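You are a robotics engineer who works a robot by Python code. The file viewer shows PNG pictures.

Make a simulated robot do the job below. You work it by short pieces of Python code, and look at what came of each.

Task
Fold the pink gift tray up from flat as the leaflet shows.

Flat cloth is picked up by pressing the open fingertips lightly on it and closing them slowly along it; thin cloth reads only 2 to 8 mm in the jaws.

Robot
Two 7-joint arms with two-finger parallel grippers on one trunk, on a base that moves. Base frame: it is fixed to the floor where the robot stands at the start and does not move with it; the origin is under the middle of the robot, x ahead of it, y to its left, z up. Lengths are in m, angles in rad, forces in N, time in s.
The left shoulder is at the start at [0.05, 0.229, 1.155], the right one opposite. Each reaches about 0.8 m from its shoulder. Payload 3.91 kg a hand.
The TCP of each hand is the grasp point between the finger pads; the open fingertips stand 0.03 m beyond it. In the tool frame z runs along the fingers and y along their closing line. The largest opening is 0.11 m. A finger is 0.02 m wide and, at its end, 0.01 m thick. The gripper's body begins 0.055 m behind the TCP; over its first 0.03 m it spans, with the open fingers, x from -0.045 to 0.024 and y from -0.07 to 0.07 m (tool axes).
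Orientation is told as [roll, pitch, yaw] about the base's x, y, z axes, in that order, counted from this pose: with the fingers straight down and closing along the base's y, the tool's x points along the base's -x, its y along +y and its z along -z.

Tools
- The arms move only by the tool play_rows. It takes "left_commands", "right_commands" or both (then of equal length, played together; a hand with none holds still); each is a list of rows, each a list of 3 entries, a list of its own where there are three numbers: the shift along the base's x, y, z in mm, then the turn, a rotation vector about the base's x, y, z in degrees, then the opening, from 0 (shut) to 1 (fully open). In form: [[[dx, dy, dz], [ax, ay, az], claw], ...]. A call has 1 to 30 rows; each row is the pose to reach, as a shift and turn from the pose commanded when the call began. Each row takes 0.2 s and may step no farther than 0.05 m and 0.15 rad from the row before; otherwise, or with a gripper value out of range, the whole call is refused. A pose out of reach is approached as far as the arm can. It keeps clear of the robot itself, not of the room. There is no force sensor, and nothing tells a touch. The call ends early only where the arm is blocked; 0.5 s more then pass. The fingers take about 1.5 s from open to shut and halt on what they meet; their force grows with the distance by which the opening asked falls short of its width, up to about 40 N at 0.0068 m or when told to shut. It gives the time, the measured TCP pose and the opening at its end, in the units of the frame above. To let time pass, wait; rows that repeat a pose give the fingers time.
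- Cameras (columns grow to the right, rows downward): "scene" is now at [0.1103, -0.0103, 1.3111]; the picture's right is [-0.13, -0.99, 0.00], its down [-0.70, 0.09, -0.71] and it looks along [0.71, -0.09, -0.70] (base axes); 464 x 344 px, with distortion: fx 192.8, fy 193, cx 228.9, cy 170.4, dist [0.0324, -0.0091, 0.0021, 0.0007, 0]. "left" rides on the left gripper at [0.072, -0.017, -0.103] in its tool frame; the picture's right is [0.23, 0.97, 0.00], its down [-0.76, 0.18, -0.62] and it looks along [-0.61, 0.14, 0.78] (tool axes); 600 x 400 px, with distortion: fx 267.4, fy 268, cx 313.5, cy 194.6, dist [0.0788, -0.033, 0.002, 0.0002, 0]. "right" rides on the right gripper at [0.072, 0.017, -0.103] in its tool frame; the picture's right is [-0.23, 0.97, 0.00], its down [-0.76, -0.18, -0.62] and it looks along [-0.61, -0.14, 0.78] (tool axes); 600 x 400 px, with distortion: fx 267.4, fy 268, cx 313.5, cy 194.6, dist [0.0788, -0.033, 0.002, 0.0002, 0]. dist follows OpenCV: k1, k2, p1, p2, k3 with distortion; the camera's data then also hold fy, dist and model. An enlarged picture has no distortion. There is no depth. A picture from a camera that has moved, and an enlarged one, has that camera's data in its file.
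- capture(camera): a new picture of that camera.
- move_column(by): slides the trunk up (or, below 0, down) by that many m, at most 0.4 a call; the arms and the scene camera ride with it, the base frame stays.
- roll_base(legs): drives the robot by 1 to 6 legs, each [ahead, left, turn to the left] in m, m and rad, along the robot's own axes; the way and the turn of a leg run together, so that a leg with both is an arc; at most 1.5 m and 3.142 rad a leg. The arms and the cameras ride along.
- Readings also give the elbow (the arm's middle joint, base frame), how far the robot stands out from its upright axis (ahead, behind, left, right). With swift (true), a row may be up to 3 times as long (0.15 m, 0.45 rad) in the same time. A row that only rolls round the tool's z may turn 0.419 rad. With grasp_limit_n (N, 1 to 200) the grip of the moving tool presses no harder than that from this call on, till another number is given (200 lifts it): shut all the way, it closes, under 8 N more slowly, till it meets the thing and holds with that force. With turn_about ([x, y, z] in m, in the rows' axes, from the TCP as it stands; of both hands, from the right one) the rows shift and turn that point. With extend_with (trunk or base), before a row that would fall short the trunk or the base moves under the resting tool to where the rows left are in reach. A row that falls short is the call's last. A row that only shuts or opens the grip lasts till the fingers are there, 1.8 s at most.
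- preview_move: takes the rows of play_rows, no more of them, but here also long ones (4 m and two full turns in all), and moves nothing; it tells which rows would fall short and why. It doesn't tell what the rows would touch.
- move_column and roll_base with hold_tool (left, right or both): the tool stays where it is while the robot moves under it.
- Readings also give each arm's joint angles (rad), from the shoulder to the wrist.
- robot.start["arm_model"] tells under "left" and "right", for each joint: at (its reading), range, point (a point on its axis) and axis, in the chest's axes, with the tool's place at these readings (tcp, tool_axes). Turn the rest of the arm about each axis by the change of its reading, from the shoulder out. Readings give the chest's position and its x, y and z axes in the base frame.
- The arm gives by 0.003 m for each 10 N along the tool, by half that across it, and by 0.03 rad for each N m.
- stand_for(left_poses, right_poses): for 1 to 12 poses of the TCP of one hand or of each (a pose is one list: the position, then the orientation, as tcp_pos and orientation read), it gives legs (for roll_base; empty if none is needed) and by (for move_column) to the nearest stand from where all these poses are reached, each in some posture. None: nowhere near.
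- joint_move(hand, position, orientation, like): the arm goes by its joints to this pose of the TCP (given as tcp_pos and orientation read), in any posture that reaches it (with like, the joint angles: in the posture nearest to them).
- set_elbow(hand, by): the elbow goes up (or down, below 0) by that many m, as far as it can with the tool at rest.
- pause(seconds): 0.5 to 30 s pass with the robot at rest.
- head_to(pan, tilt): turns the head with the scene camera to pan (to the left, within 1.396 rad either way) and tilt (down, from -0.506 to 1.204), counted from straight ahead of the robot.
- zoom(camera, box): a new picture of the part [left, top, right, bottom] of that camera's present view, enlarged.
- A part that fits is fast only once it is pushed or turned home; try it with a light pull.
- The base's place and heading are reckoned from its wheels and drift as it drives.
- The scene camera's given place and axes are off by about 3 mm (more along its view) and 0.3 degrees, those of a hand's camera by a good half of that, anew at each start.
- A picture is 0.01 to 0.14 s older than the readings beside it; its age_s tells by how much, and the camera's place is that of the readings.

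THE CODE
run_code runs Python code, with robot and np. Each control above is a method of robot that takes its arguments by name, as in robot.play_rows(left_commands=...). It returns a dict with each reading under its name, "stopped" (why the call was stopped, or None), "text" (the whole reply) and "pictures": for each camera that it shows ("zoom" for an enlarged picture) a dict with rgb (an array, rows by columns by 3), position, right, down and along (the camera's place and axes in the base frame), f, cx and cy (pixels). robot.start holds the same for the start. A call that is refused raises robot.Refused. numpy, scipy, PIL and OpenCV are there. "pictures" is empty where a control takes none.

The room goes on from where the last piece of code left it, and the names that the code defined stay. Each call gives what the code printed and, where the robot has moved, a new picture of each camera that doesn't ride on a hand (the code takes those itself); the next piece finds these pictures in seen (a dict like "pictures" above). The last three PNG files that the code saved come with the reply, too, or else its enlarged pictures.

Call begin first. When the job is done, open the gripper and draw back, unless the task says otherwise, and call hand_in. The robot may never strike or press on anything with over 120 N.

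Request:
begin()

```text
The code runs in /workdir/runs/start0.
t: 0.0
left_tcp_pos: [0.4724, 0.0879, 1.1107]
left_orientation: [0.0, 0.0, 0.001]
left_grip_width: 0.1102
left_joint angles: [1.691, 0.415, -1.271, 1.527, -1.47, 1.923, -1.995]
left_elbow: [0.3404, 0.3364, 1.1941]
right_tcp_pos: [0.3752, -0.1801, 1.1723]
right_orientation: [0.0, -0.001, 0.0]
right_grip_width: 0.11
right_joint angles: [1.852, 0.764, -1.213, 1.894, -1.169, 2.011, -1.883]
right_elbow: [0.276, -0.4289, 1.2264]
trunk travel left (down, up): [-0.375, 0.128]
robot x, y, heading: [0.0048, 0.0016, 0.001]
stands out: [0.517, 0.295, 0.405, 0.498]
chest position: [0.0007, 0.0002, 1.155]
chest axes: [[1.0, 0.0, 0.0], [0.0, 1.0, 0.0], [0.0, 0.0, 1.0]]
head pan, tilt: [-0.126, 0.777]
at 0 s; pictures: scene
```

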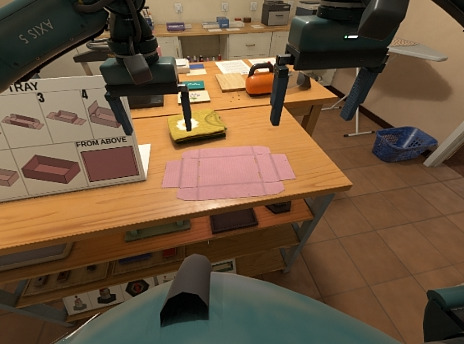

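```python
import json
print({k:v for k,v in robot.start.items() if k not in ('pictures','text')})
from PIL import Image
z=robot.zoom(camera='scene',box=[150,125,310,220])
print(z['text'])
Image.fromarray(z['pictures']['zoom']['rgb']).save('a.png')
z2=robot.zoom(camera='scene',box=[0,70,160,200])
Image.fromarray(z2['pictures']['zoom']['rgb']).save('b.png')
c=robot.capture(camera='left')
print(c['text'])
Image.fromarray(c['pictures']['left']['rgb']).save('c.png')
```

```text
{'stopped': None, 't': 0.0, 'left_tcp_pos': [0.4724, 0.0879, 1.1107], 'left_orientation': [0.0, 0.0, 0.001], 'left_grip_width': 0.1102, 'left_joint angles': [1.691, 0.415, -1.271, 1.527, -1.47, 1.923, -1.995], 'left_elbow': [0.3404, 0.3364, 1.1941], 'right_tcp_pos': [0.3752, -0.1801, 1.1723], 'right_orientation': [0.0, -0.001, 0.0], 'right_grip_width': 0.11, 'right_joint angles': [1.852, 0.764, -1.213, 1.894, -1.169, 2.011, -1.883], 'right_elbow': [0.276, -0.4289, 1.2264], 'trunk travel left (down, up)': [-0.375, 0.128], 'robot x, y, heading': [0.0048, 0.0016, 0.001], 'stands out': [0.517, 0.295, 0.405, 0.498], 'chest position': [0.0007, 0.0002, 1.155], 'chest axes': [[1.0, 0.0, 0.0], [0.0, 1.0, 0.0], [0.0, 0.0, 1.0]], 'head pan, tilt': [-0.126, 0.777], 'arm_model': {'left': {'at': [1.69175, 0.41486, -1.27077, 1.52716, -1.46922, 1.92265, -1.99474], 'range': [[-1.15192, 2.96706], [-0.40143, 2.56563], [-2.56563, 2.56563], [0.03491, 2.51327], [-2.86234, 2.86234], [-2.00713, 2.00713], [-3.00197, 3.00197]], 'point': [[0.05, 0.1646, 0.0], [0.05, 0.229, 0.0], [0.1345, 0.2665, 0.0103], [0.3386, 0.3365, 0.041], [0.3935, 0.2631, 0.076], [0.4722, 0.0886, 0.1462], [0.4722, 0.0886, 0.0912]], 'axis': [[0.0, -1.0, 0.0], [-0.1206, 0.0, 0.9927], [-0.9085, -0.4031, -0.1104], [0.2335, -0.2704, -0.934], [-0.3861, 0.8558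, -0.3443], [0.9115, 0.4113, 0.0003], [-0.0001, -0.0005, 1.0]], 'slides': [False, False, False, False, False, False, False], 'tcp': [0.4722, 0.0886, -0.0438], 'tool_axes': [[-1.0, 0.0002, -0.0001], [0.0002, 1.0, 0.0005], [0.0001, 0.0005, -1.0]]}, 'right': {'at': [1.85179, 0.76376, -1.21335, 1.89368, -1.16902, 2.00992, -1.88251], 'range': [[-1.15192, 2.96706], [-0.40143, 2.56563], [-2.56563, 2.56563], [0.03491, 2.51327], [-2.86234, 2.86234], [-2.00713, 2.00713], [-3.00197, 3.00197]], 'point': [[0.05, -0.1646, 0.0], [0.05, -0.229, 0.0], [0.1145, -0.2933, 0.0186], [0.2756, -0.4299, 0.0724], [0.3188, -0.356, 0.1203], [0.3756, -0.1804, 0.2071], [0.3756, -0.1804, 0.1521]], 'axis': [[0.0, -1.0, 0.0], [0.2772, 0.0, -0.9608], [0.6939, -0.6917, 0.2002], [-0.4922, -0.2527, 0.833], [0.2782, 0.8611, 0.4256], [-0.9516, 0.3073, 0.0004], [-0.0003, 0.0006, -1.0]], 'slides': [False, False, False, False, False, False, False], 'tcp': [0.3755, -0.1803, 0.0171], 'tool_axes': [[-1.0, 0.0007, 0.0003], [0.0007, 1.0, 0.0006], [-0.0003, 0.0006, -1.0]]}}}
2.91 times; it has an f, cx and cy of its own
taken
at 0 s; pictures: a.png, b.png, c.png
```

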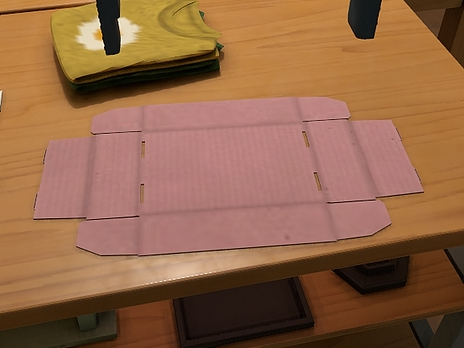

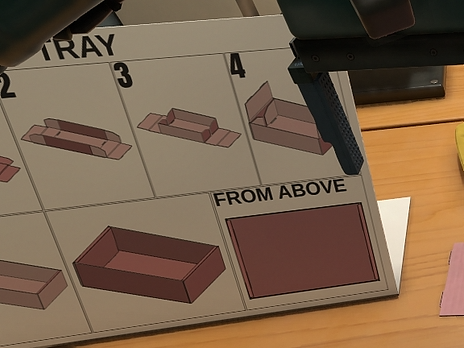

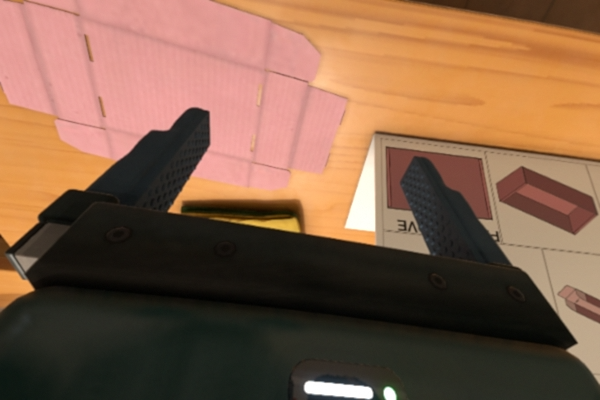

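```python
r=robot.head_to(pan=0.55,tilt=0.65)
print(r['text'])
c=robot.capture(camera='scene'); p=c['pictures']['scene']
print({k:v for k,v in p.items() if k!='rgb'})
Image.fromarray(p['rgb']).resize((928,688),Image.LANCZOS).save('a.png')
c=robot.capture(camera='right')
Image.fromarray(c['pictures']['right']['rgb']).save('c.png')
```

```text
t: 1.4
left_tcp_pos: [0.4724, 0.088, 1.1107]
left_orientation: [0.0, 0.0, 0.001]
left_grip_width: 0.1102
left_joint angles: [1.691, 0.415, -1.271, 1.527, -1.47, 1.923, -1.995]
left_elbow: [0.3404, 0.3364, 1.1941]
right_tcp_pos: [0.3752, -0.1801, 1.1723]
right_orientation: [0.0, -0.001, 0.0]
right_grip_width: 0.11
right_joint angles: [1.852, 0.764, -1.213, 1.894, -1.169, 2.011, -1.883]
right_elbow: [0.276, -0.4289, 1.2264]
trunk travel left (down, up): [-0.375, 0.128]
robot x, y, heading: [0.0048, 0.0016, 0.001]
stands out: [0.517, 0.295, 0.405, 0.498]
chest position: [0.0007, 0.0002, 1.155]
chest axes: [[1.0, 0.0, 0.0], [0.0, 1.0, 0.0], [0.0, 0.0, 1.0]]
head pan, tilt: [0.55, 0.648]
{'position': array([0.1034, 0.0453, 1.322 ]), 'right': array([ 0.5219, -0.853 ,  0.    ]), 'down': array([-0.5147, -0.3149, -0.7974]), 'along': array([ 0.6802,  0.4162, -0.6034]), 'f': 192.8, 'cx': 228.9, 'cy': 170.4, 'fy': 193.0, 'dist': array([ 0.0324, -0.0091,  0.0021,  0.0007,  0.    ]), 'model': 'radial', 'age_s': 0.041}
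at 1 s; pictures: scene, a.png, c.png
```

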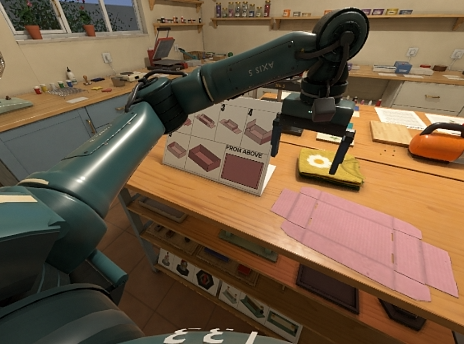

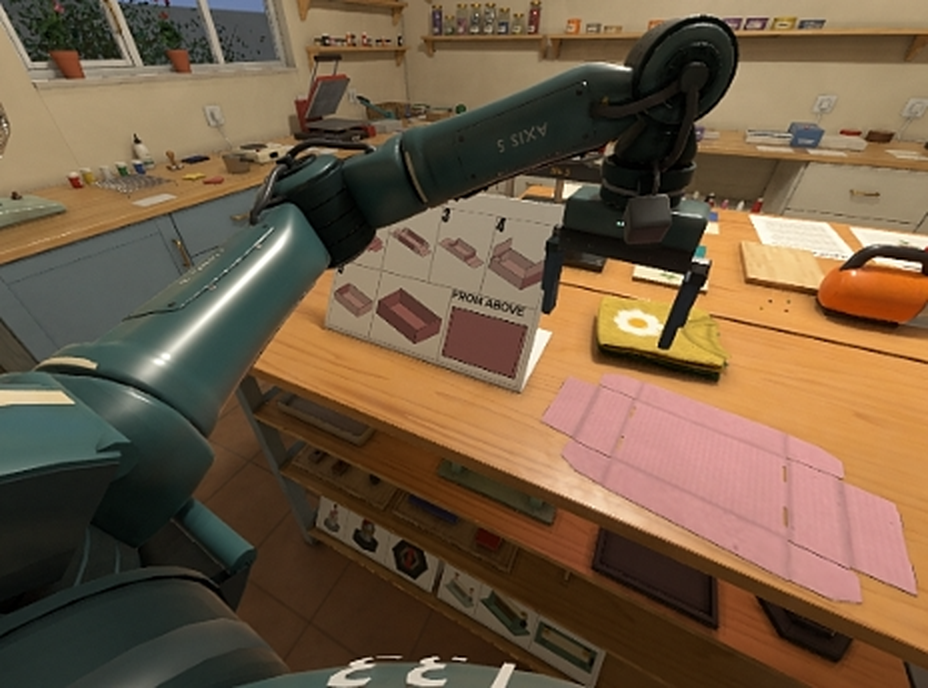

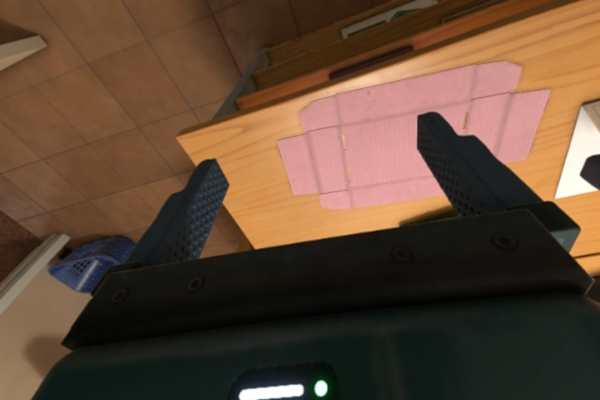

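```python
rows=[[[0,0,30*i],[0,0,0],1] for i in range(1,7)]
r=robot.play_rows(left_commands=rows)
print(r['text'])
z=robot.zoom(camera='scene',box=[155,85,285,200])
Image.fromarray(z['pictures']['zoom']['rgb']).resize((928,int(928*z['pictures']['zoom']['rgb'].shape[0]/z['pictures']['zoom']['rgb'].shape[1])),Image.LANCZOS).save('a.png')
print(z['pictures']['zoom']['rgb'].shape)
```

```text
t: 3.1
left_tcp_pos: [0.4727, 0.088, 1.2937]
left_orientation: [0.0, 0.0, 0.001]
left_grip_width: 0.1102
left_joint angles: [2.321, 0.23, -1.756, 1.012, -0.934, 1.948, -2.306]
left_elbow: [0.2741, 0.2827, 1.3614]
right_tcp_pos: [0.3752, -0.18, 1.1723]
right_orientation: [0.0, -0.001, 0.0]
right_grip_width: 0.11
right_joint angles: [1.852, 0.764, -1.213, 1.894, -1.169, 2.011, -1.881]
right_elbow: [0.276, -0.4289, 1.2264]
left joints allow a turn about the tool's z of: [0.698, -5.585]
trunk travel left (down, up): [-0.375, 0.128]
robot x, y, heading: [0.0048, 0.0016, 0.001]
stands out: [0.521, 0.295, 0.35, 0.498]
chest position: [0.0007, 0.0002, 1.1551]
chest axes: [[1.0, 0.0, 0.0], [0.0, 1.0, -0.0001], [0.0, 0.0001, 1.0]]
head pan, tilt: [0.55, 0.648]
(348, 464, 3)
at 3 s; pictures: scene, a.png
```

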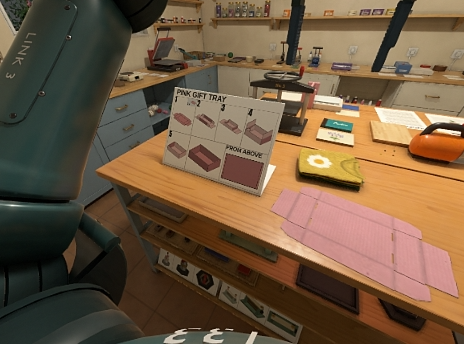

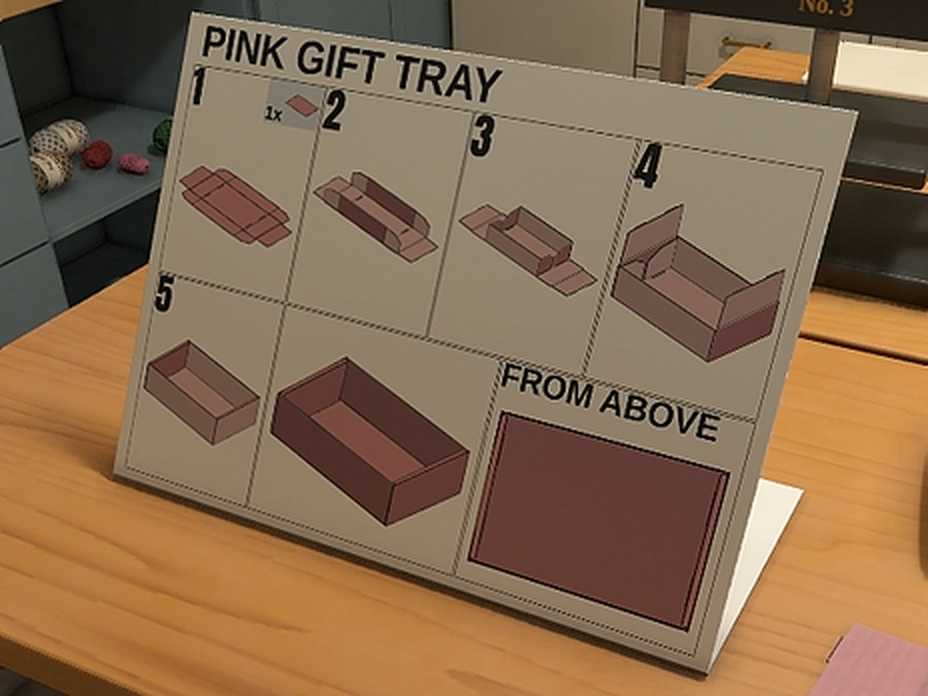

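```python
def zs(box,name,cam='scene',w=928):
    z=robot.zoom(camera=cam,box=box); p=z['pictures']['zoom']
    im=Image.fromarray(p['rgb']); im.resize((w,int(w*im.size[1]/im.size[0])),Image.LANCZOS).save(name)
    return p
zs([168,92,228,137],'a.png'); zs([216,102,276,147],'b.png'); zs([164,132,228,180],'c.png')
```

```text
at 3 s; pictures: a.png, b.png, c.png
```

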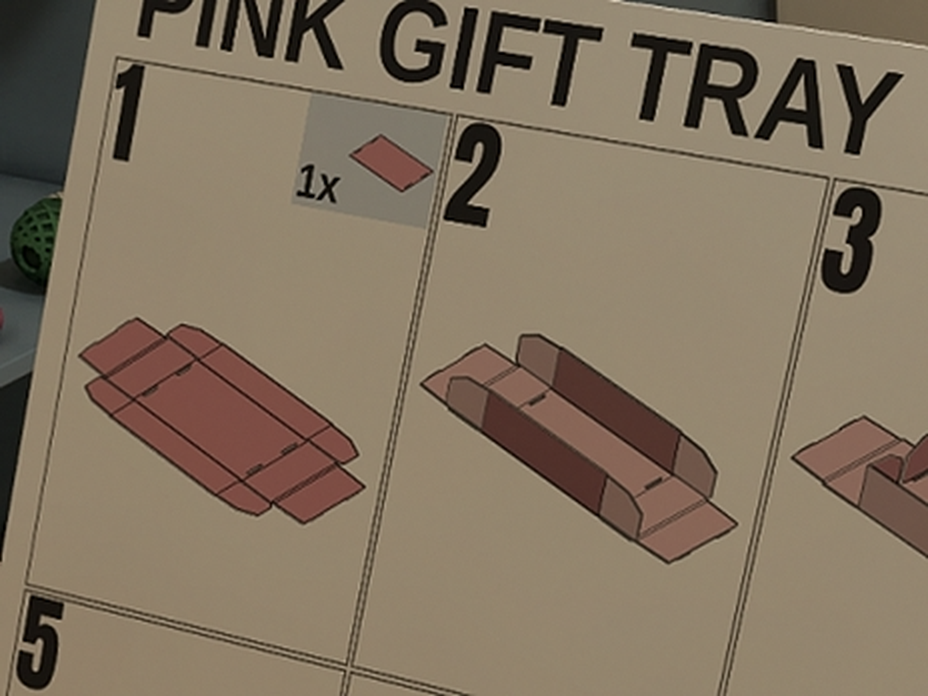

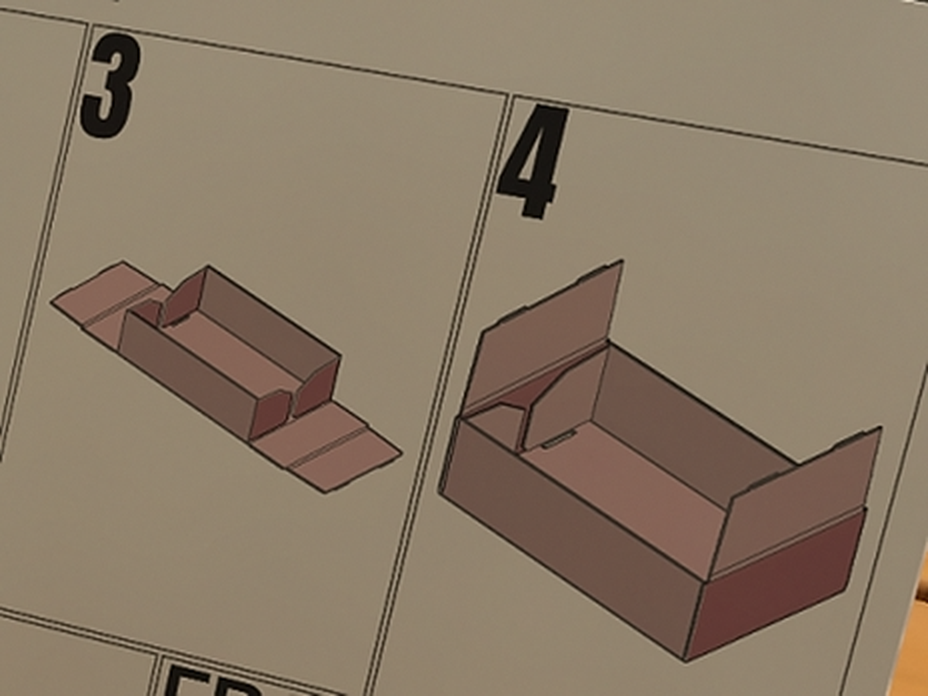

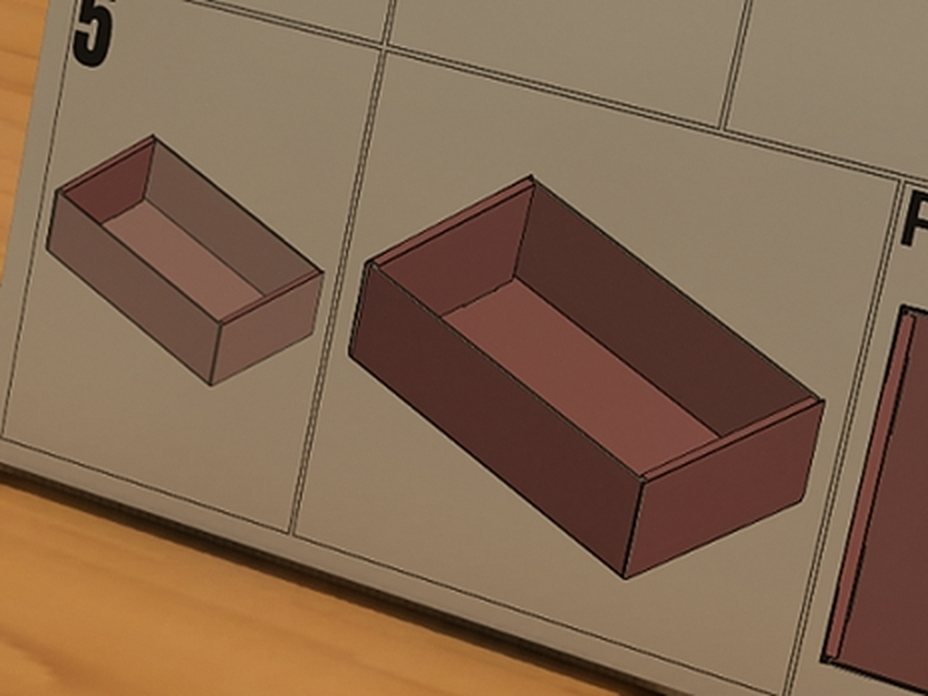

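```python
import cv2
from scipy.spatial.transform import Rotation as Rot
from PIL import ImageDraw
def Kd(p):
    K=np.array([[p['f'],0,p['cx']],[0,p.get('fy',p['f']),p['cy']],[0,0,1.]])
    d=np.array(p['dist'],float) if p.get('dist') is not None else np.zeros(5)
    return K,d
def Rc(p): return np.array([p['right'],p['down'],p['along']],float)
def ray(p,uv):
    K,d=Kd(p)
    n=cv2.undistortPoints(np.array([[uv]],float),K,d)[0,0]
    v=Rc(p).T@np.array([n[0],n[1],1.]); return np.array(p['position'],float),v/np.linalg.norm(v)
def onz(p,uv,z):
    o,v=ray(p,uv); return o+v*(z-o[2])/v[2]
def proj(p,P):
    K,d=Kd(p); P=np.atleast_2d(np.array(P,float))
    Q=(P-np.array(p['position']))@Rc(p).T
    uv,_=cv2.projectPoints(Q,np.zeros(3),np.zeros(3),K,d); return uv[:,0]
def tri(obs):
    A=np.zeros((3,3));b=np.zeros(3)
    for p,uv in obs:
        o,v=ray(p,uv);M=np.eye(3)-np.outer(v,v);A+=M;b+=M@o
    X=np.linalg.solve(A,b)
    return X,[float(np.linalg.norm(np.cross(X-ray(p,uv)[0],ray(p,uv)[1]))) for p,uv in obs]
def ortho(p,z,x0,x1,y0,y1,s=2000):
    # top view: up = +x, left=+y
    H=int((x1-x0)*s);W=int((y1-y0)*s)
    xs=x1-(np.arange(H)+.5)/s; ys=y1-(np.arange(W)+.5)/s
    X,Y=np.meshgrid(xs,ys,indexing='ij')
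    P=np.stack([X.ravel(),Y.ravel(),np.full(X.size,z)],1)
    Q=(P-np.array(p['position']))@Rc(p).T
    K,d=Kd(p)
    x=Q[:,0]/Q[:,2];y=Q[:,1]/Q[:,2];r2=x*x+y*y
    k=1+d[0]*r2+d[1]*r2*r2+d[4]*r2**3
    xd=x*k+2*d[2]*x*y+d[3]*(r2+2*x*x); yd=y*k+d[2]*(r2+2*y*y)+2*d[3]*x*y
    u=K[0,0]*xd+K[0,2];v=K[1,1]*yd+K[1,2]
    bad=(Q[:,2]<=0)|(r2>3); u[bad]=-10;v[bad]=-10
    return cv2.remap(p['rgb'],u.reshape(H,W).astype('f4'),v.reshape(H,W).astype('f4'),cv2.INTER_CUBIC)
r=robot.head_to(pan=-0.1,tilt=0.8)
S0=zs([145,120,315,225],'a.png')
print({k:v for k,v in S0.items() if k!='rgb'})
R0=zs([260,40,560,240],'b.png',cam='right')
print({k:v for k,v in R0.items() if k!='rgb'},R0['rgb'].shape)
L0=robot.capture(camera='left')['pictures']['left']; Image.fromarray(L0['rgb']).save('c.png')
```

```text
{'position': array([ 0.1096, -0.008 ,  1.3094]), 'right': array([-0.0988, -0.9951,  0.    ]), 'down': array([-0.7132,  0.0708, -0.6974]), 'along': array([ 0.694 , -0.0689, -0.7167]), 'f': 529.3, 'cx': 229.1, 'cy': 168.4, 'age_s': 0.017}
{'position': array([ 0.303 , -0.1627,  1.2758]), 'right': array([2.275e-01, 9.738e-01, 5.000e-04]), 'down': array([ 0.7617, -0.1783,  0.6229]), 'along': array([ 0.6067, -0.1413, -0.7823]), 'f': 539.5, 'cx': 115.0, 'cy': 304.8, 'age_s': 0.044} (396, 600, 3)
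at 4 s; pictures: scene, a.png, b.png, c.png
```

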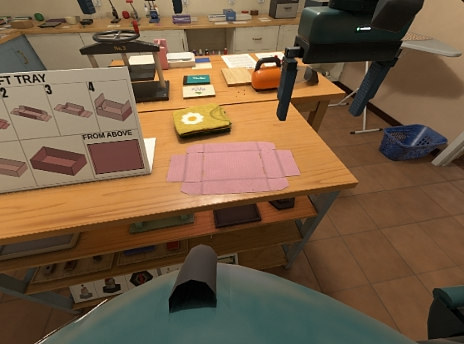

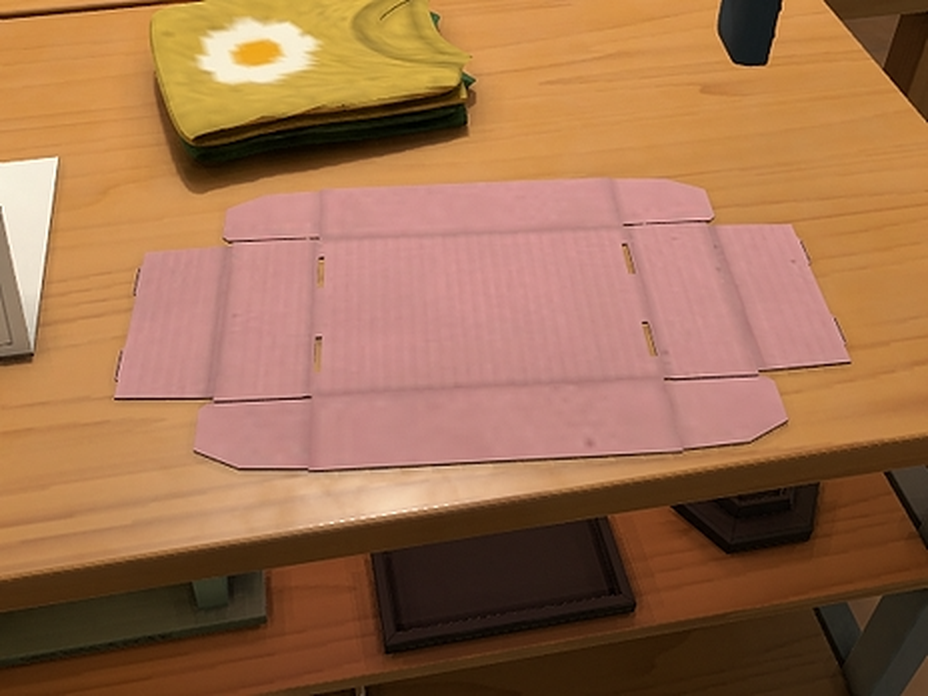

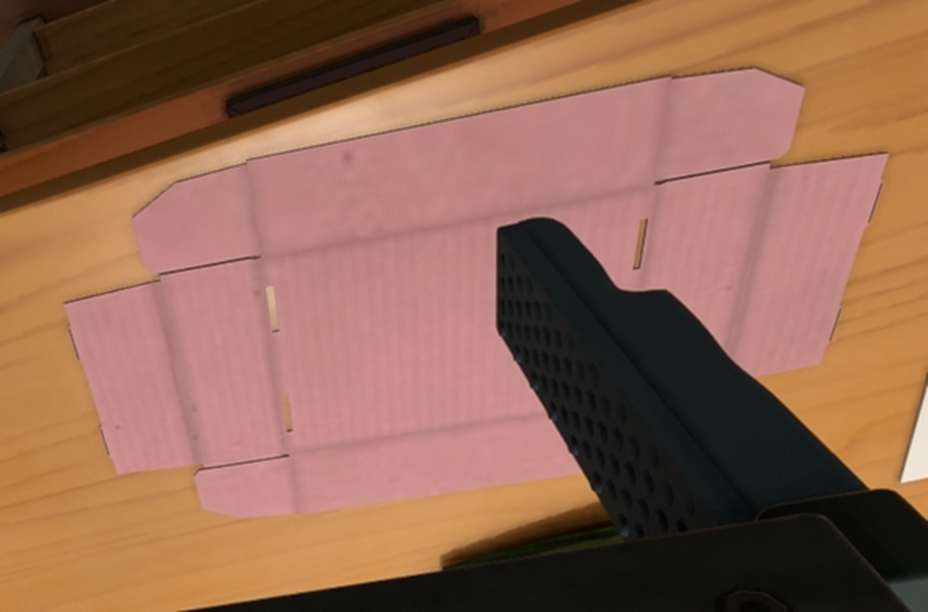

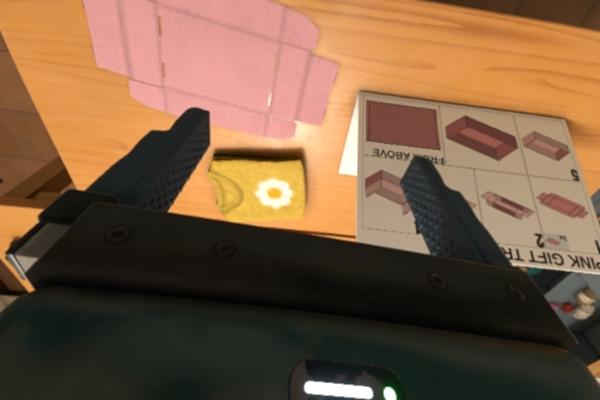

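```python
def sc(uv,k): return ((uv[0]+.5)/k-.5,(uv[1]+.5)/k-.5)
prs={'endNL':((114,398),(887,153)),'endNR':((850,362),(65,302)),'endFR':((792,224),(117,473)),'wallNL':((309,470),(671,76)),'wallNR':((683,451),(247,160)),'cutNR':((664,379),(259,257)),'cutNL':((311,397),(655,184)),'cutFR':((624,225),(289,456)),'spot':((589,443),(348,158))}
for k,(a,b) in prs.items():
    X,e=tri([(S0,sc(a,2)),(R0,sc(b,928/600))]); print(k,X.round(4),np.round(e,4))
```

```text
endNL [0.5094 0.1426 0.8656] [0.0019 0.0019]
endNR [ 0.4894 -0.2668  0.8743] [0.0008 0.0008]
endFR [ 0.6045 -0.2702  0.8786] [0.0012 0.0012]
wallNL [0.4483 0.0353 0.8672] [0.0016 0.0016]
wallNR [ 0.44   -0.1597  0.8699] [0.0009 0.0009]
cutNR [ 0.4907 -0.1621  0.8695] [0.0015 0.0015]
cutNL [0.4988 0.0343 0.8667] [0.0015 0.0015]
cutFR [ 0.6203 -0.1661  0.8728] [0.0014 0.0014]
spot [ 0.4508 -0.1121  0.8687] [0.0012 0.0012]
at 4 s; pictures: none, as the robot has not moved
```

```python
RB=np.diag([-1.,1,-1])
def o2R(o): return Rot.from_euler('xyz',o).as_matrix()@RB
def R2o(R): return Rot.from_matrix(R@RB).as_euler('xyz')
last=robot.pause(seconds=0.5)
CMD={h:dict(p=np.array(last[h+'_tcp_pos']),R=o2R(last[h+'_orientation']),g=1.0) for h in('left','right')}
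def meas(h): return np.array(last[h+'_tcp_pos']),o2R(last[h+'_orientation'])
def sync(h):
    p,R=meas(h); CMD[h]['p']=p; CMD[h]['R']=R
def rep():
    s='t %.1f stopped %s'%(last['t'],last['stopped'])
    for h in('left','right'):
        p,R=meas(h); e=Rot.from_matrix(R@CMD[h]['R'].T).as_rotvec()
        s+='\n %s p %s o %s w %.4f err mm %s deg %s'%(h,p,np.degrees(last[h+'_orientation']).round(1),last[h+'_grip_width'],((p-CMD[h]['p'])*1000).round(1),np.degrees(e).round(1))
    print(s)
def interp(a,b,n):
    rv=Rot.from_matrix(b[1]@a[1].T).as_rotvec()
    return [(a[0]+(b[0]-a[0])*t,Rot.from_rotvec(rv*t).as_matrix()@a[1],a[2]+(b[2]-a[2])*t) for t in np.arange(1,n+1)/n]
def cur(h): return (CMD[h]['p'].copy(),CMD[h]['R'].copy(),CMD[h]['g'])
def nst(a,b,ds,da): 
    return max(1,int(np.ceil(max(np.linalg.norm(b[0]-a[0])/ds,Rot.from_matrix(b[1]@a[1].T).magnitude()/da))))
def torows(h,seq):
    return [[((p-CMD[h]['p'])*1000).tolist(),np.degrees(Rot.from_matrix(R@CMD[h]['R'].T).as_rotvec()).tolist(),float(np.clip(g,0,1))] for p,R,g in seq]
def play(L=None,R=None,quiet=False,**kw):
    global last
    n=max(len(L or []),len(R or []))
    S={}
    if L: S['left']=L+[L[-1]]*(n-len(L))
    if R: S['right']=R+[R[-1]]*(n-len(R))
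    for i in range(0,n,30):
        a={h+'_commands':torows(h,s[i:i+30]) for h,s in S.items()}
        last=robot.play_rows(**a,**kw)
        for h,s in S.items():
            p,Rm,g=s[i:i+30][-1]; CMD[h].update(p=p.copy(),R=Rm.copy(),g=g)
        if last['stopped']:
            print('STOPPED',last['stopped']); print(last['text'])
            for h in S: sync(h)
            return False
    if not quiet: rep()
    return True
def tgt(h,p=None,R=None,g=None,d=None):
    c=cur(h)
    P=c[0] if p is None else np.array(p,float)
    if d is not None: P=P+np.array(d,float)
    return (P,c[1] if R is None else R,c[2] if g is None else g)
def go(L=None,R=None,ds=0.03,da=0.12,quiet=False,**kw):
    T={}
    if L is not None: T['left']=tgt('left',**L)
    if R is not None: T['right']=tgt('right',**R)
    n=max(nst(cur(h),t,ds,da) for h,t in T.items())
    S={h:interp(cur(h),t,n) for h,t in T.items()}
    return play(S.get('left'),S.get('right'),quiet=quiet,**kw)
def prev(h,seq):
    r=robot.preview_move(**{h+'_commands':torows(h,seq)}); print(r['text']); return r
def O(roll=0,pitch=0,yaw=0): return o2R(np.radians([roll,pitch,yaw]))
def cap(cam,name=None,k=1.5):
    p=robot.capture(camera=cam)['pictures'][cam]
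    if name:
        im=Image.fromarray(p['rgb']); im.resize((int(im.size[0]*k),int(im.size[1]*k)),Image.LANCZOS).save(name)
    return p
print(O(0,-25,0)[:,2])
prev('right',[(np.array([0.59,-0.12,1.08]),O(0,-20,0),1)])
```

```text
[ 0.42261826  0.         -0.90630779]
every row is in reach
at 5 s; pictures: scene
```

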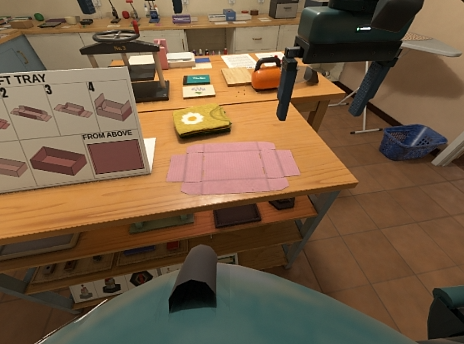

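```python
go(R=dict(p=[0.47,-0.10,1.03],R=O(0,0,0)))
RA=cap('right','a.png')
go(R=dict(p=[0.47,-0.22,1.00],R=O(0,0,0)))
RB_=cap('right','b.png')
go(R=dict(p=[0.47,0.0,1.00],R=O(0,0,0)))
RC=cap('right','c.png')
```

```text
t 6.9 stopped None
 left p [0.4726 0.0876 1.2935] o [0.  0.  0.1] w 0.1102 err mm [0. 0. 0.] deg [0. 0. 0.]
 right p [ 0.4679 -0.0998  1.0283] o [0. 0. 0.] w 0.1100 err mm [-2.1  0.2 -1.7] deg [0. 0. 0.]
t 8.3 stopped None
 left p [0.4725 0.0877 1.2935] o [0.  0.  0.1] w 0.1102 err mm [-0.1  0.1  0. ] deg [0. 0. 0.]
 right p [ 0.4709 -0.2204  1.0013] o [ 0.1 -0.1  0. ] w 0.1100 err mm [ 0.9 -0.4  1.3] deg [ 0.1 -0.1  0. ]
t 10.3 stopped None
 left p [0.4726 0.0875 1.2935] o [0.1 0.  0.1] w 0.1102 err mm [ 0.  -0.1  0. ] deg [0.1 0.  0. ]
 right p [0.4698 0.0025 1.0001] o [-0.1  0.  -0.1] w 0.1100 err mm [-0.2  2.5  0.1] deg [-0.1  0.  -0.1]
at 10 s; pictures: scene, a.png, b.png, c.png
```

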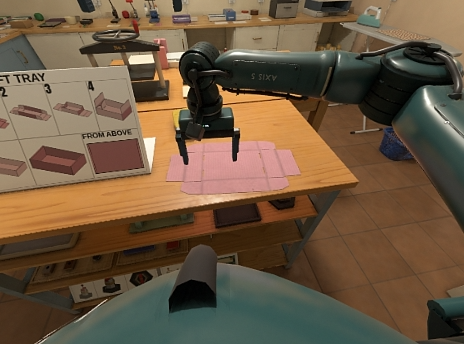

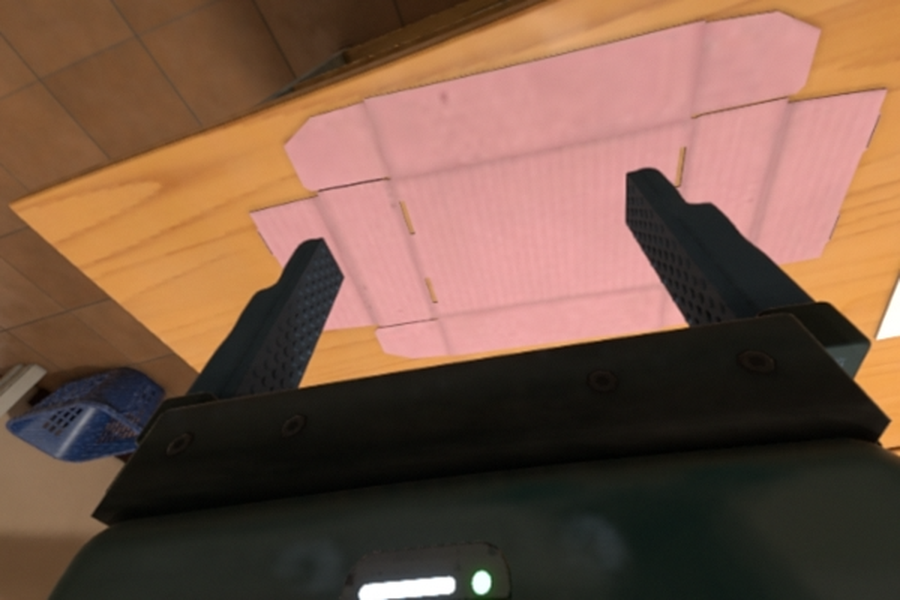

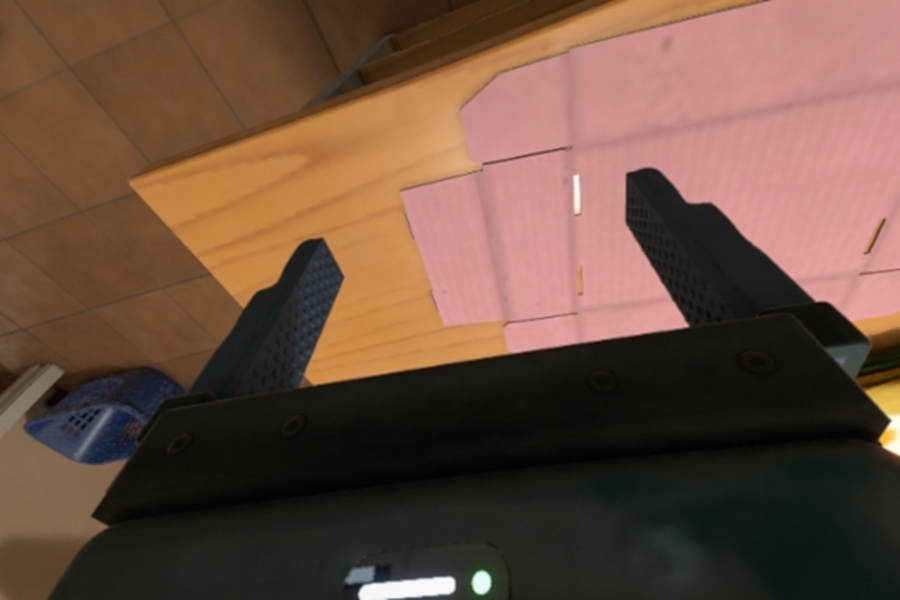

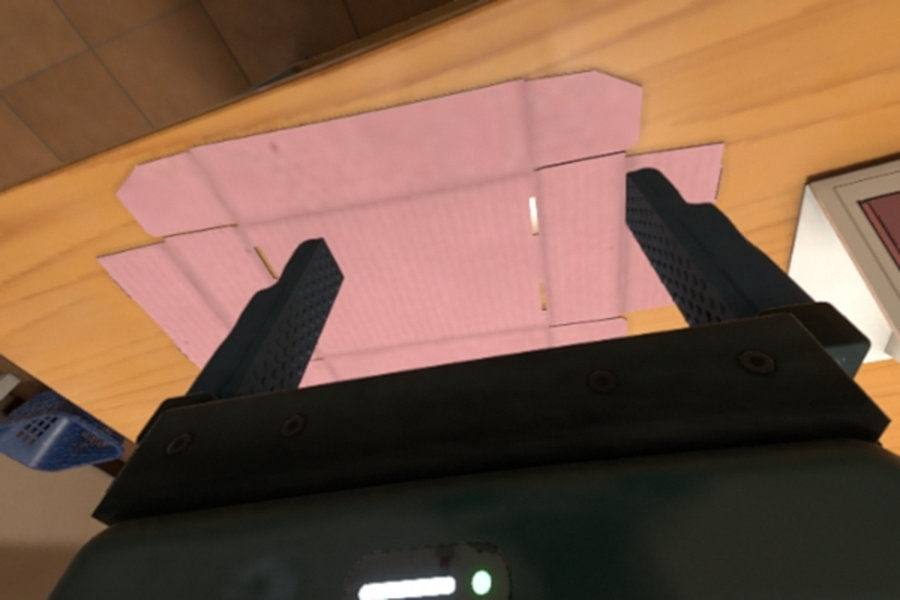

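```python
k=1.5
ob={'endNR':[(RA,(250,212)),(RB_,(400,190)),(RC,(97,257))],
'endNL':[(RA,(886,89)),(RC,(724,143))],
'wallNR':[(RA,(363,99)),(RB_,(569,48)),(RC,(189,148))],
'wallNL':[(RA,(706,20)),(RC,(525,79))],
'cutNR':[(RA,(389,178)),(RB_,(570,147)),(RC,(237,224))],
'cutNL':[(RA,(692,117)),(RC,(535,170))],
'cutFR':[(RA,(436,319)),(RB_,(577,313))],
'spot':[(RA,(444,97)),(RB_,(668,43)),(RC,(274,147))],
'tablecorner':[(RA,(9,205)),(RB_,(128,180))],
'earNR':[(RA,(284,146)),(RB_,(459,110)),(RC,(116,195))],
'earNL':[(RA,(821,29)),(RC,(642,86))]}
for n,o in ob.items():
    X,e=tri([(p,sc(uv,k)) for p,uv in o]); print(n,X.round(4),np.round(e,4))
def grid(im,x0,x1,y0,y1,s,step=0.05):
    im=Image.fromarray(im); d=ImageDraw.Draw(im)
    for x in np.arange(np.ceil(x0/step)*step,x1,step):
        v=(x1-x)*s; d.line([0,v,im.size[0],v],fill=(0,255,255),width=1); d.text((2,v+1),'%.2f'%x,fill=(255,255,255))
    for y in np.arange(np.ceil(y0/step)*step,y1,step):
        u=(y1-y)*s; d.line([u,0,u,im.size[1]],fill=(0,255,255),width=1); d.text((u+2,2),'%.2f'%y,fill=(255,255,255))
    return im
box=(0.38,0.76,-0.32,0.2)
grid(ortho(RA,0.868,*box),*box,2000).save('a.png')
grid(ortho(S0,0.868,*box),*box,2000).save('b.png')
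```

```text
endNR [ 0.4955 -0.2713  0.8604] [0.0008 0.0002 0.0008]
endNL [0.5105 0.1432 0.8604] [0.0007 0.0007]
wallNR [ 0.4422 -0.1606  0.8623] [0.0007 0.0001 0.0006]
wallNL [0.4494 0.0359 0.8618] [0.0006 0.0006]
cutNR [ 0.4926 -0.1632  0.8619] [0.0006 0.0001 0.0007]
cutNL [0.5004 0.0351 0.86  ] [0.0006 0.0006]
cutFR [ 0.6253 -0.1679  0.8639] [0.0001 0.0001]
spot [ 0.4518 -0.1122  0.8632] [0.0006 0.0001 0.0007]
tablecorner [ 0.4552 -0.4381  0.854 ] [0.0005 0.0005]
earNR [ 0.4578 -0.2224  0.862 ] [0.0006 0.0003 0.0003]
earNL [0.4676 0.0955 0.8634] [0.001 0.001]
at 10 s; pictures: a.png, b.png
```

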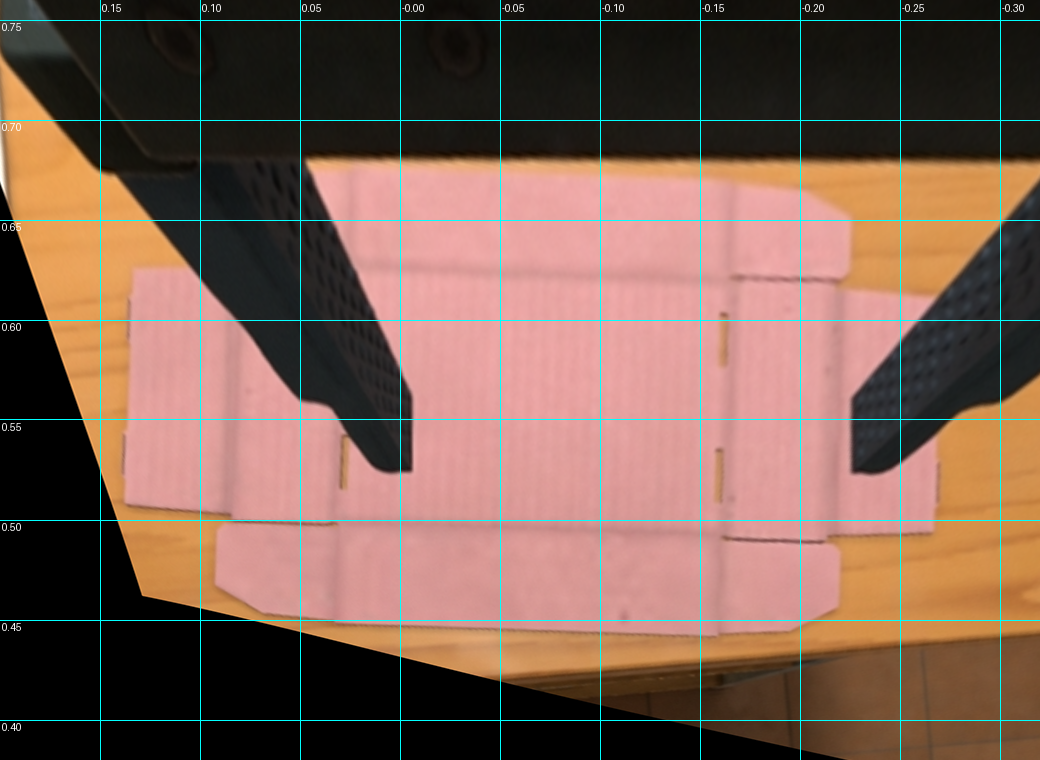

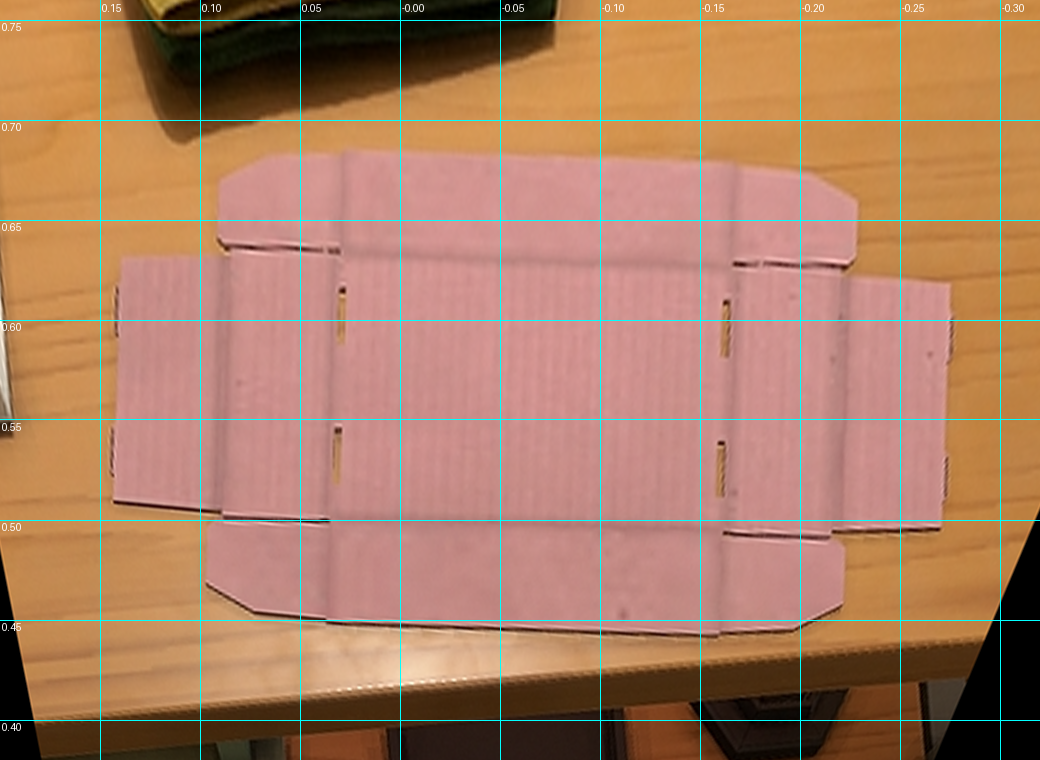

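```python
prev('right',[(np.array([0.43,-0.16,0.93]),O(0,-35,0),1)])
go(R=dict(p=[0.43,-0.16,0.99],R=O(0,-35,0)))
go(R=dict(p=[0.43,-0.16,0.925]))
RD=cap('right','a.png')
uv=proj(RD,[[0.442,-0.16,0.862],[0.495,-0.27,0.862],[0.45,0.036,0.862]]);print(uv)
u,v=uv[0]; zs([int(u-110),int(v-50),int(u+40),int(v+50)],'b.png',cam='right')
zs([int(u+40),int(v-70),int(u+260),int(v+60)],'c.png',cam='right');
```

```text
every row is in reach
t 12.0 stopped None
 left p [0.4726 0.0878 1.2934] o [0.  0.  0.1] w 0.1102 err mm [ 0.   0.2 -0.1] deg [0. 0. 0.]
 right p [ 0.4309 -0.1593  0.9934] o [  0.1 -35.2   0.3] w 0.1100 err mm [0.9 0.7 3.4] deg [ 0.  -0.2  0.3]
t 12.9 stopped None
 left p [0.4727 0.0875 1.2935] o [0.  0.  0.1] w 0.1102 err mm [ 0.1 -0.1  0. ] deg [0. 0. 0.]
 right p [ 0.4324 -0.1605  0.9261] o [ -0.2 -35.    0.3] w 0.1100 err mm [ 2.4 -0.5  1.1] deg [-0.2 -0.   0.2]
[[301.89689574  84.21491071]
 [185.30798987 157.62984173]
 [680.08450005   7.41004909]]
at 13 s; pictures: scene, a.png, b.png, c.png
```

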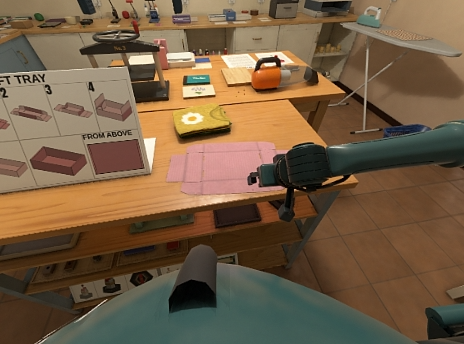

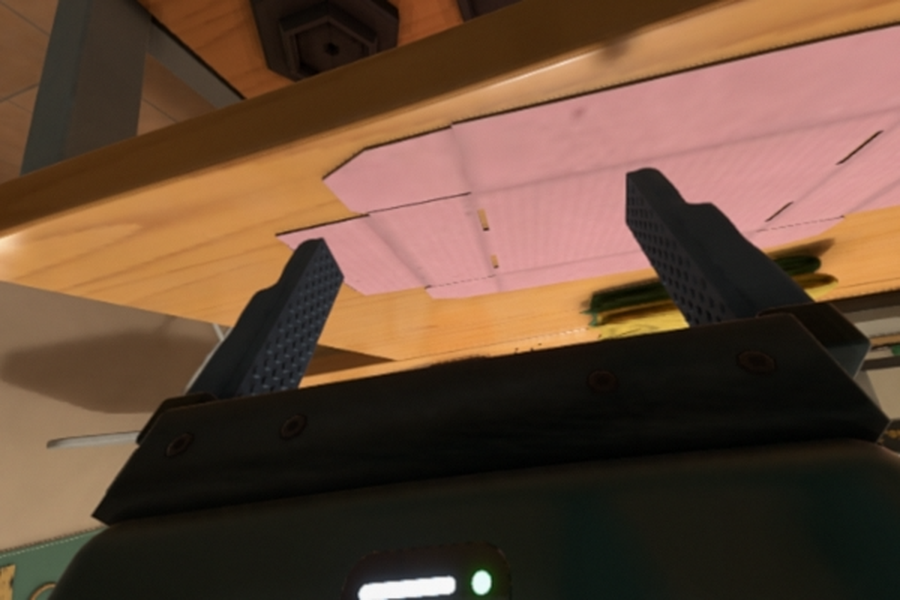

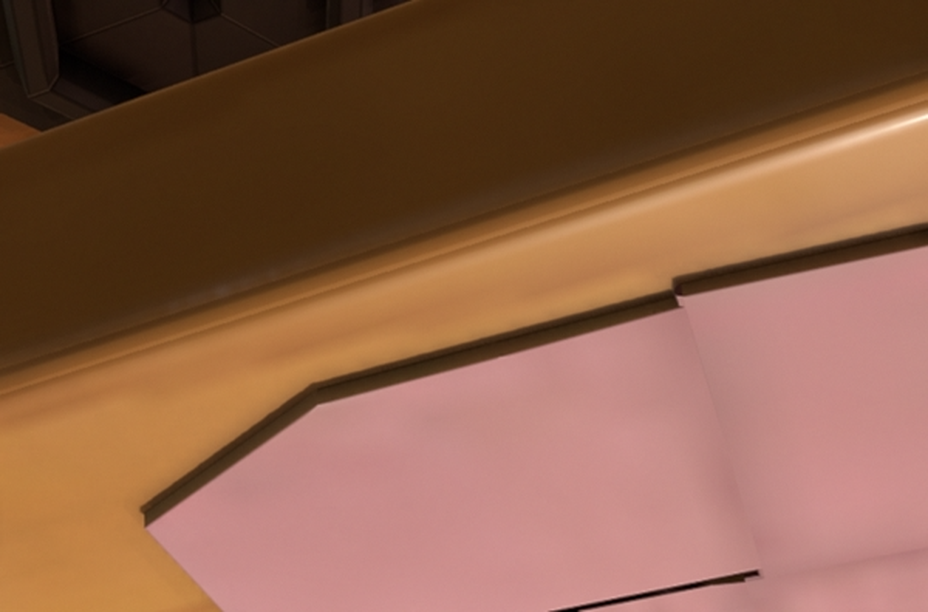

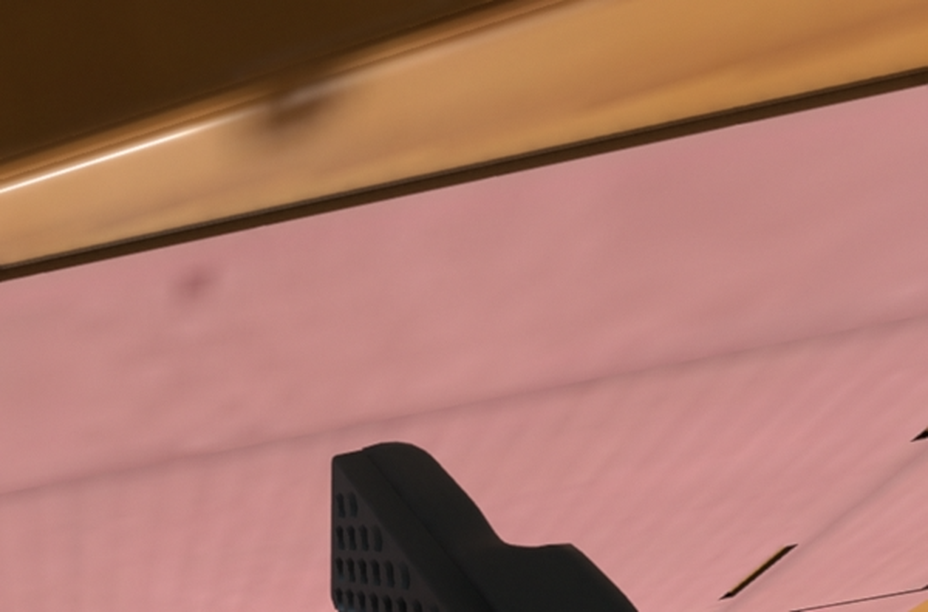

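```python
S1=seen['scene']
print('bottom right',onz(S1,(144,175),0.86),onz(L0,(358,92),0.86))
o1,v1=ray(L0,(358,92));_,v2=ray(L0,(357,240));n=np.cross(v1,v2)
o,v=ray(S1,(127,68));t=n@(o1-o)/(n@v);print('top right',o+t*v)
print('foot back',onz(S1,(156,138),0.86))
print('table edge',onz(RD,sc((900,0),1.5),0.86),onz(RD,sc((0,245),1.5),0.86))
def ON(h,tilt=0,pitch=0,yaw=0):
    # natural: closing along x, camera inward; tilt = lean outward
    s=1 if h=='left' else -1
    return Rot.from_euler('z',yaw,degrees=True).as_matrix()@Rot.from_euler('y',pitch,degrees=True).as_matrix()@Rot.from_euler('x',-s*tilt,degrees=True).as_matrix()@O(0,0,s*90)
go(R=dict(d=[0,0,0.1]))
go(R=dict(p=[0.5,-0.16,1.05],R=ON('right',0)))
prev('left',[(np.array([0.5,0.03,1.15]),ON('left',30),1)])
```

```text
bottom right [0.55159704 0.21799481 0.86      ] [0.54844806 0.19300166 0.86      ]
top right [0.90135122 0.28428426 1.06192028]
foot back [0.74709929 0.21220081 0.86      ]
table edge [ 0.43742464 -0.01376116  0.86      ] [ 0.45446477 -0.38424811  0.86      ]
t 14.2 stopped None
 left p [0.4727 0.0876 1.2934] o [0.  0.  0.1] w 0.1102 err mm [ 0.1  0.  -0.1] deg [0. 0. 0.]
 right p [ 0.4297 -0.1605  1.023 ] o [ -0.2 -35.    0.3] w 0.1100 err mm [-0.3 -0.5 -2. ] deg [-0.2 -0.   0.2]
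t 17.4 stopped None
 left p [0.4727 0.0876 1.2934] o [0.  0.  0.1] w 0.1102 err mm [ 0.1  0.  -0.1] deg [0. 0. 0.]
 right p [ 0.5004 -0.1594  1.0491] o [  0.1   0.1 -90.1] w 0.1100 err mm [ 0.4  0.6 -0.9] deg [ 0.1 -0.1 -0.1]
every row is in reach
at 17 s; pictures: scene
```

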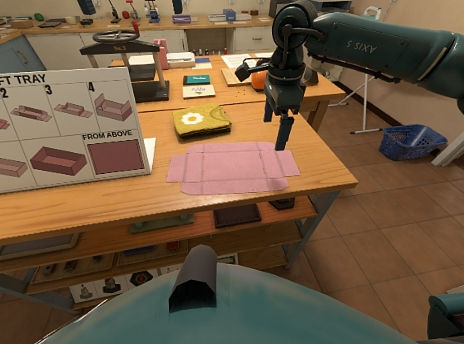

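```python
go(L=dict(p=[0.42,0.2,1.29]),R=dict(p=[0.40,-0.10,1.15],R=O(0,35,0)))
S=seen['scene']
p,R=meas('right')
tip=p+R[:,2]*0.03
uv=proj(S,[tip+R[:,1]*0.055,tip-R[:,1]*0.055]);print(uv)
u,v=uv[0]
F1=zs([int(u-30),int(v-70),int(u+90),int(v+20)],'a.png')
go(R=dict(R=O(0,35,0)@Rot.from_euler('z',60,degrees=True).as_matrix()))
F2=zs([int(u-30),int(v-70),int(u+90),int(v+20)],'b.png')
```

```text
t 20.7 stopped None
 left p [0.4198 0.2012 1.2887] o [0.  0.  0.1] w 0.1102 err mm [-0.2  1.2 -1.3] deg [0. 0. 0.]
 right p [ 0.3995 -0.1005  1.1498] o [ 0.2 34.8  0.2] w 0.1100 err mm [-0.5 -0.5 -0.2] deg [ 0.1 -0.2  0.1]
[[234.9811766  129.67801813]
 [298.75697951 125.97852025]]
t 22.8 stopped None
 left p [0.4195 0.2    1.2875] o [0.  0.  0.1] w 0.1102 err mm [-0.5  0.  -2.5] deg [0. 0. 0.]
 right p [ 0.4012 -0.1006  1.1488] o [-31.2  16.6 -65.1] w 0.1100 err mm [ 1.2 -0.6 -1.2] deg [-0.  -0.  -0.4]
at 23 s; pictures: scene, a.png, b.png
```

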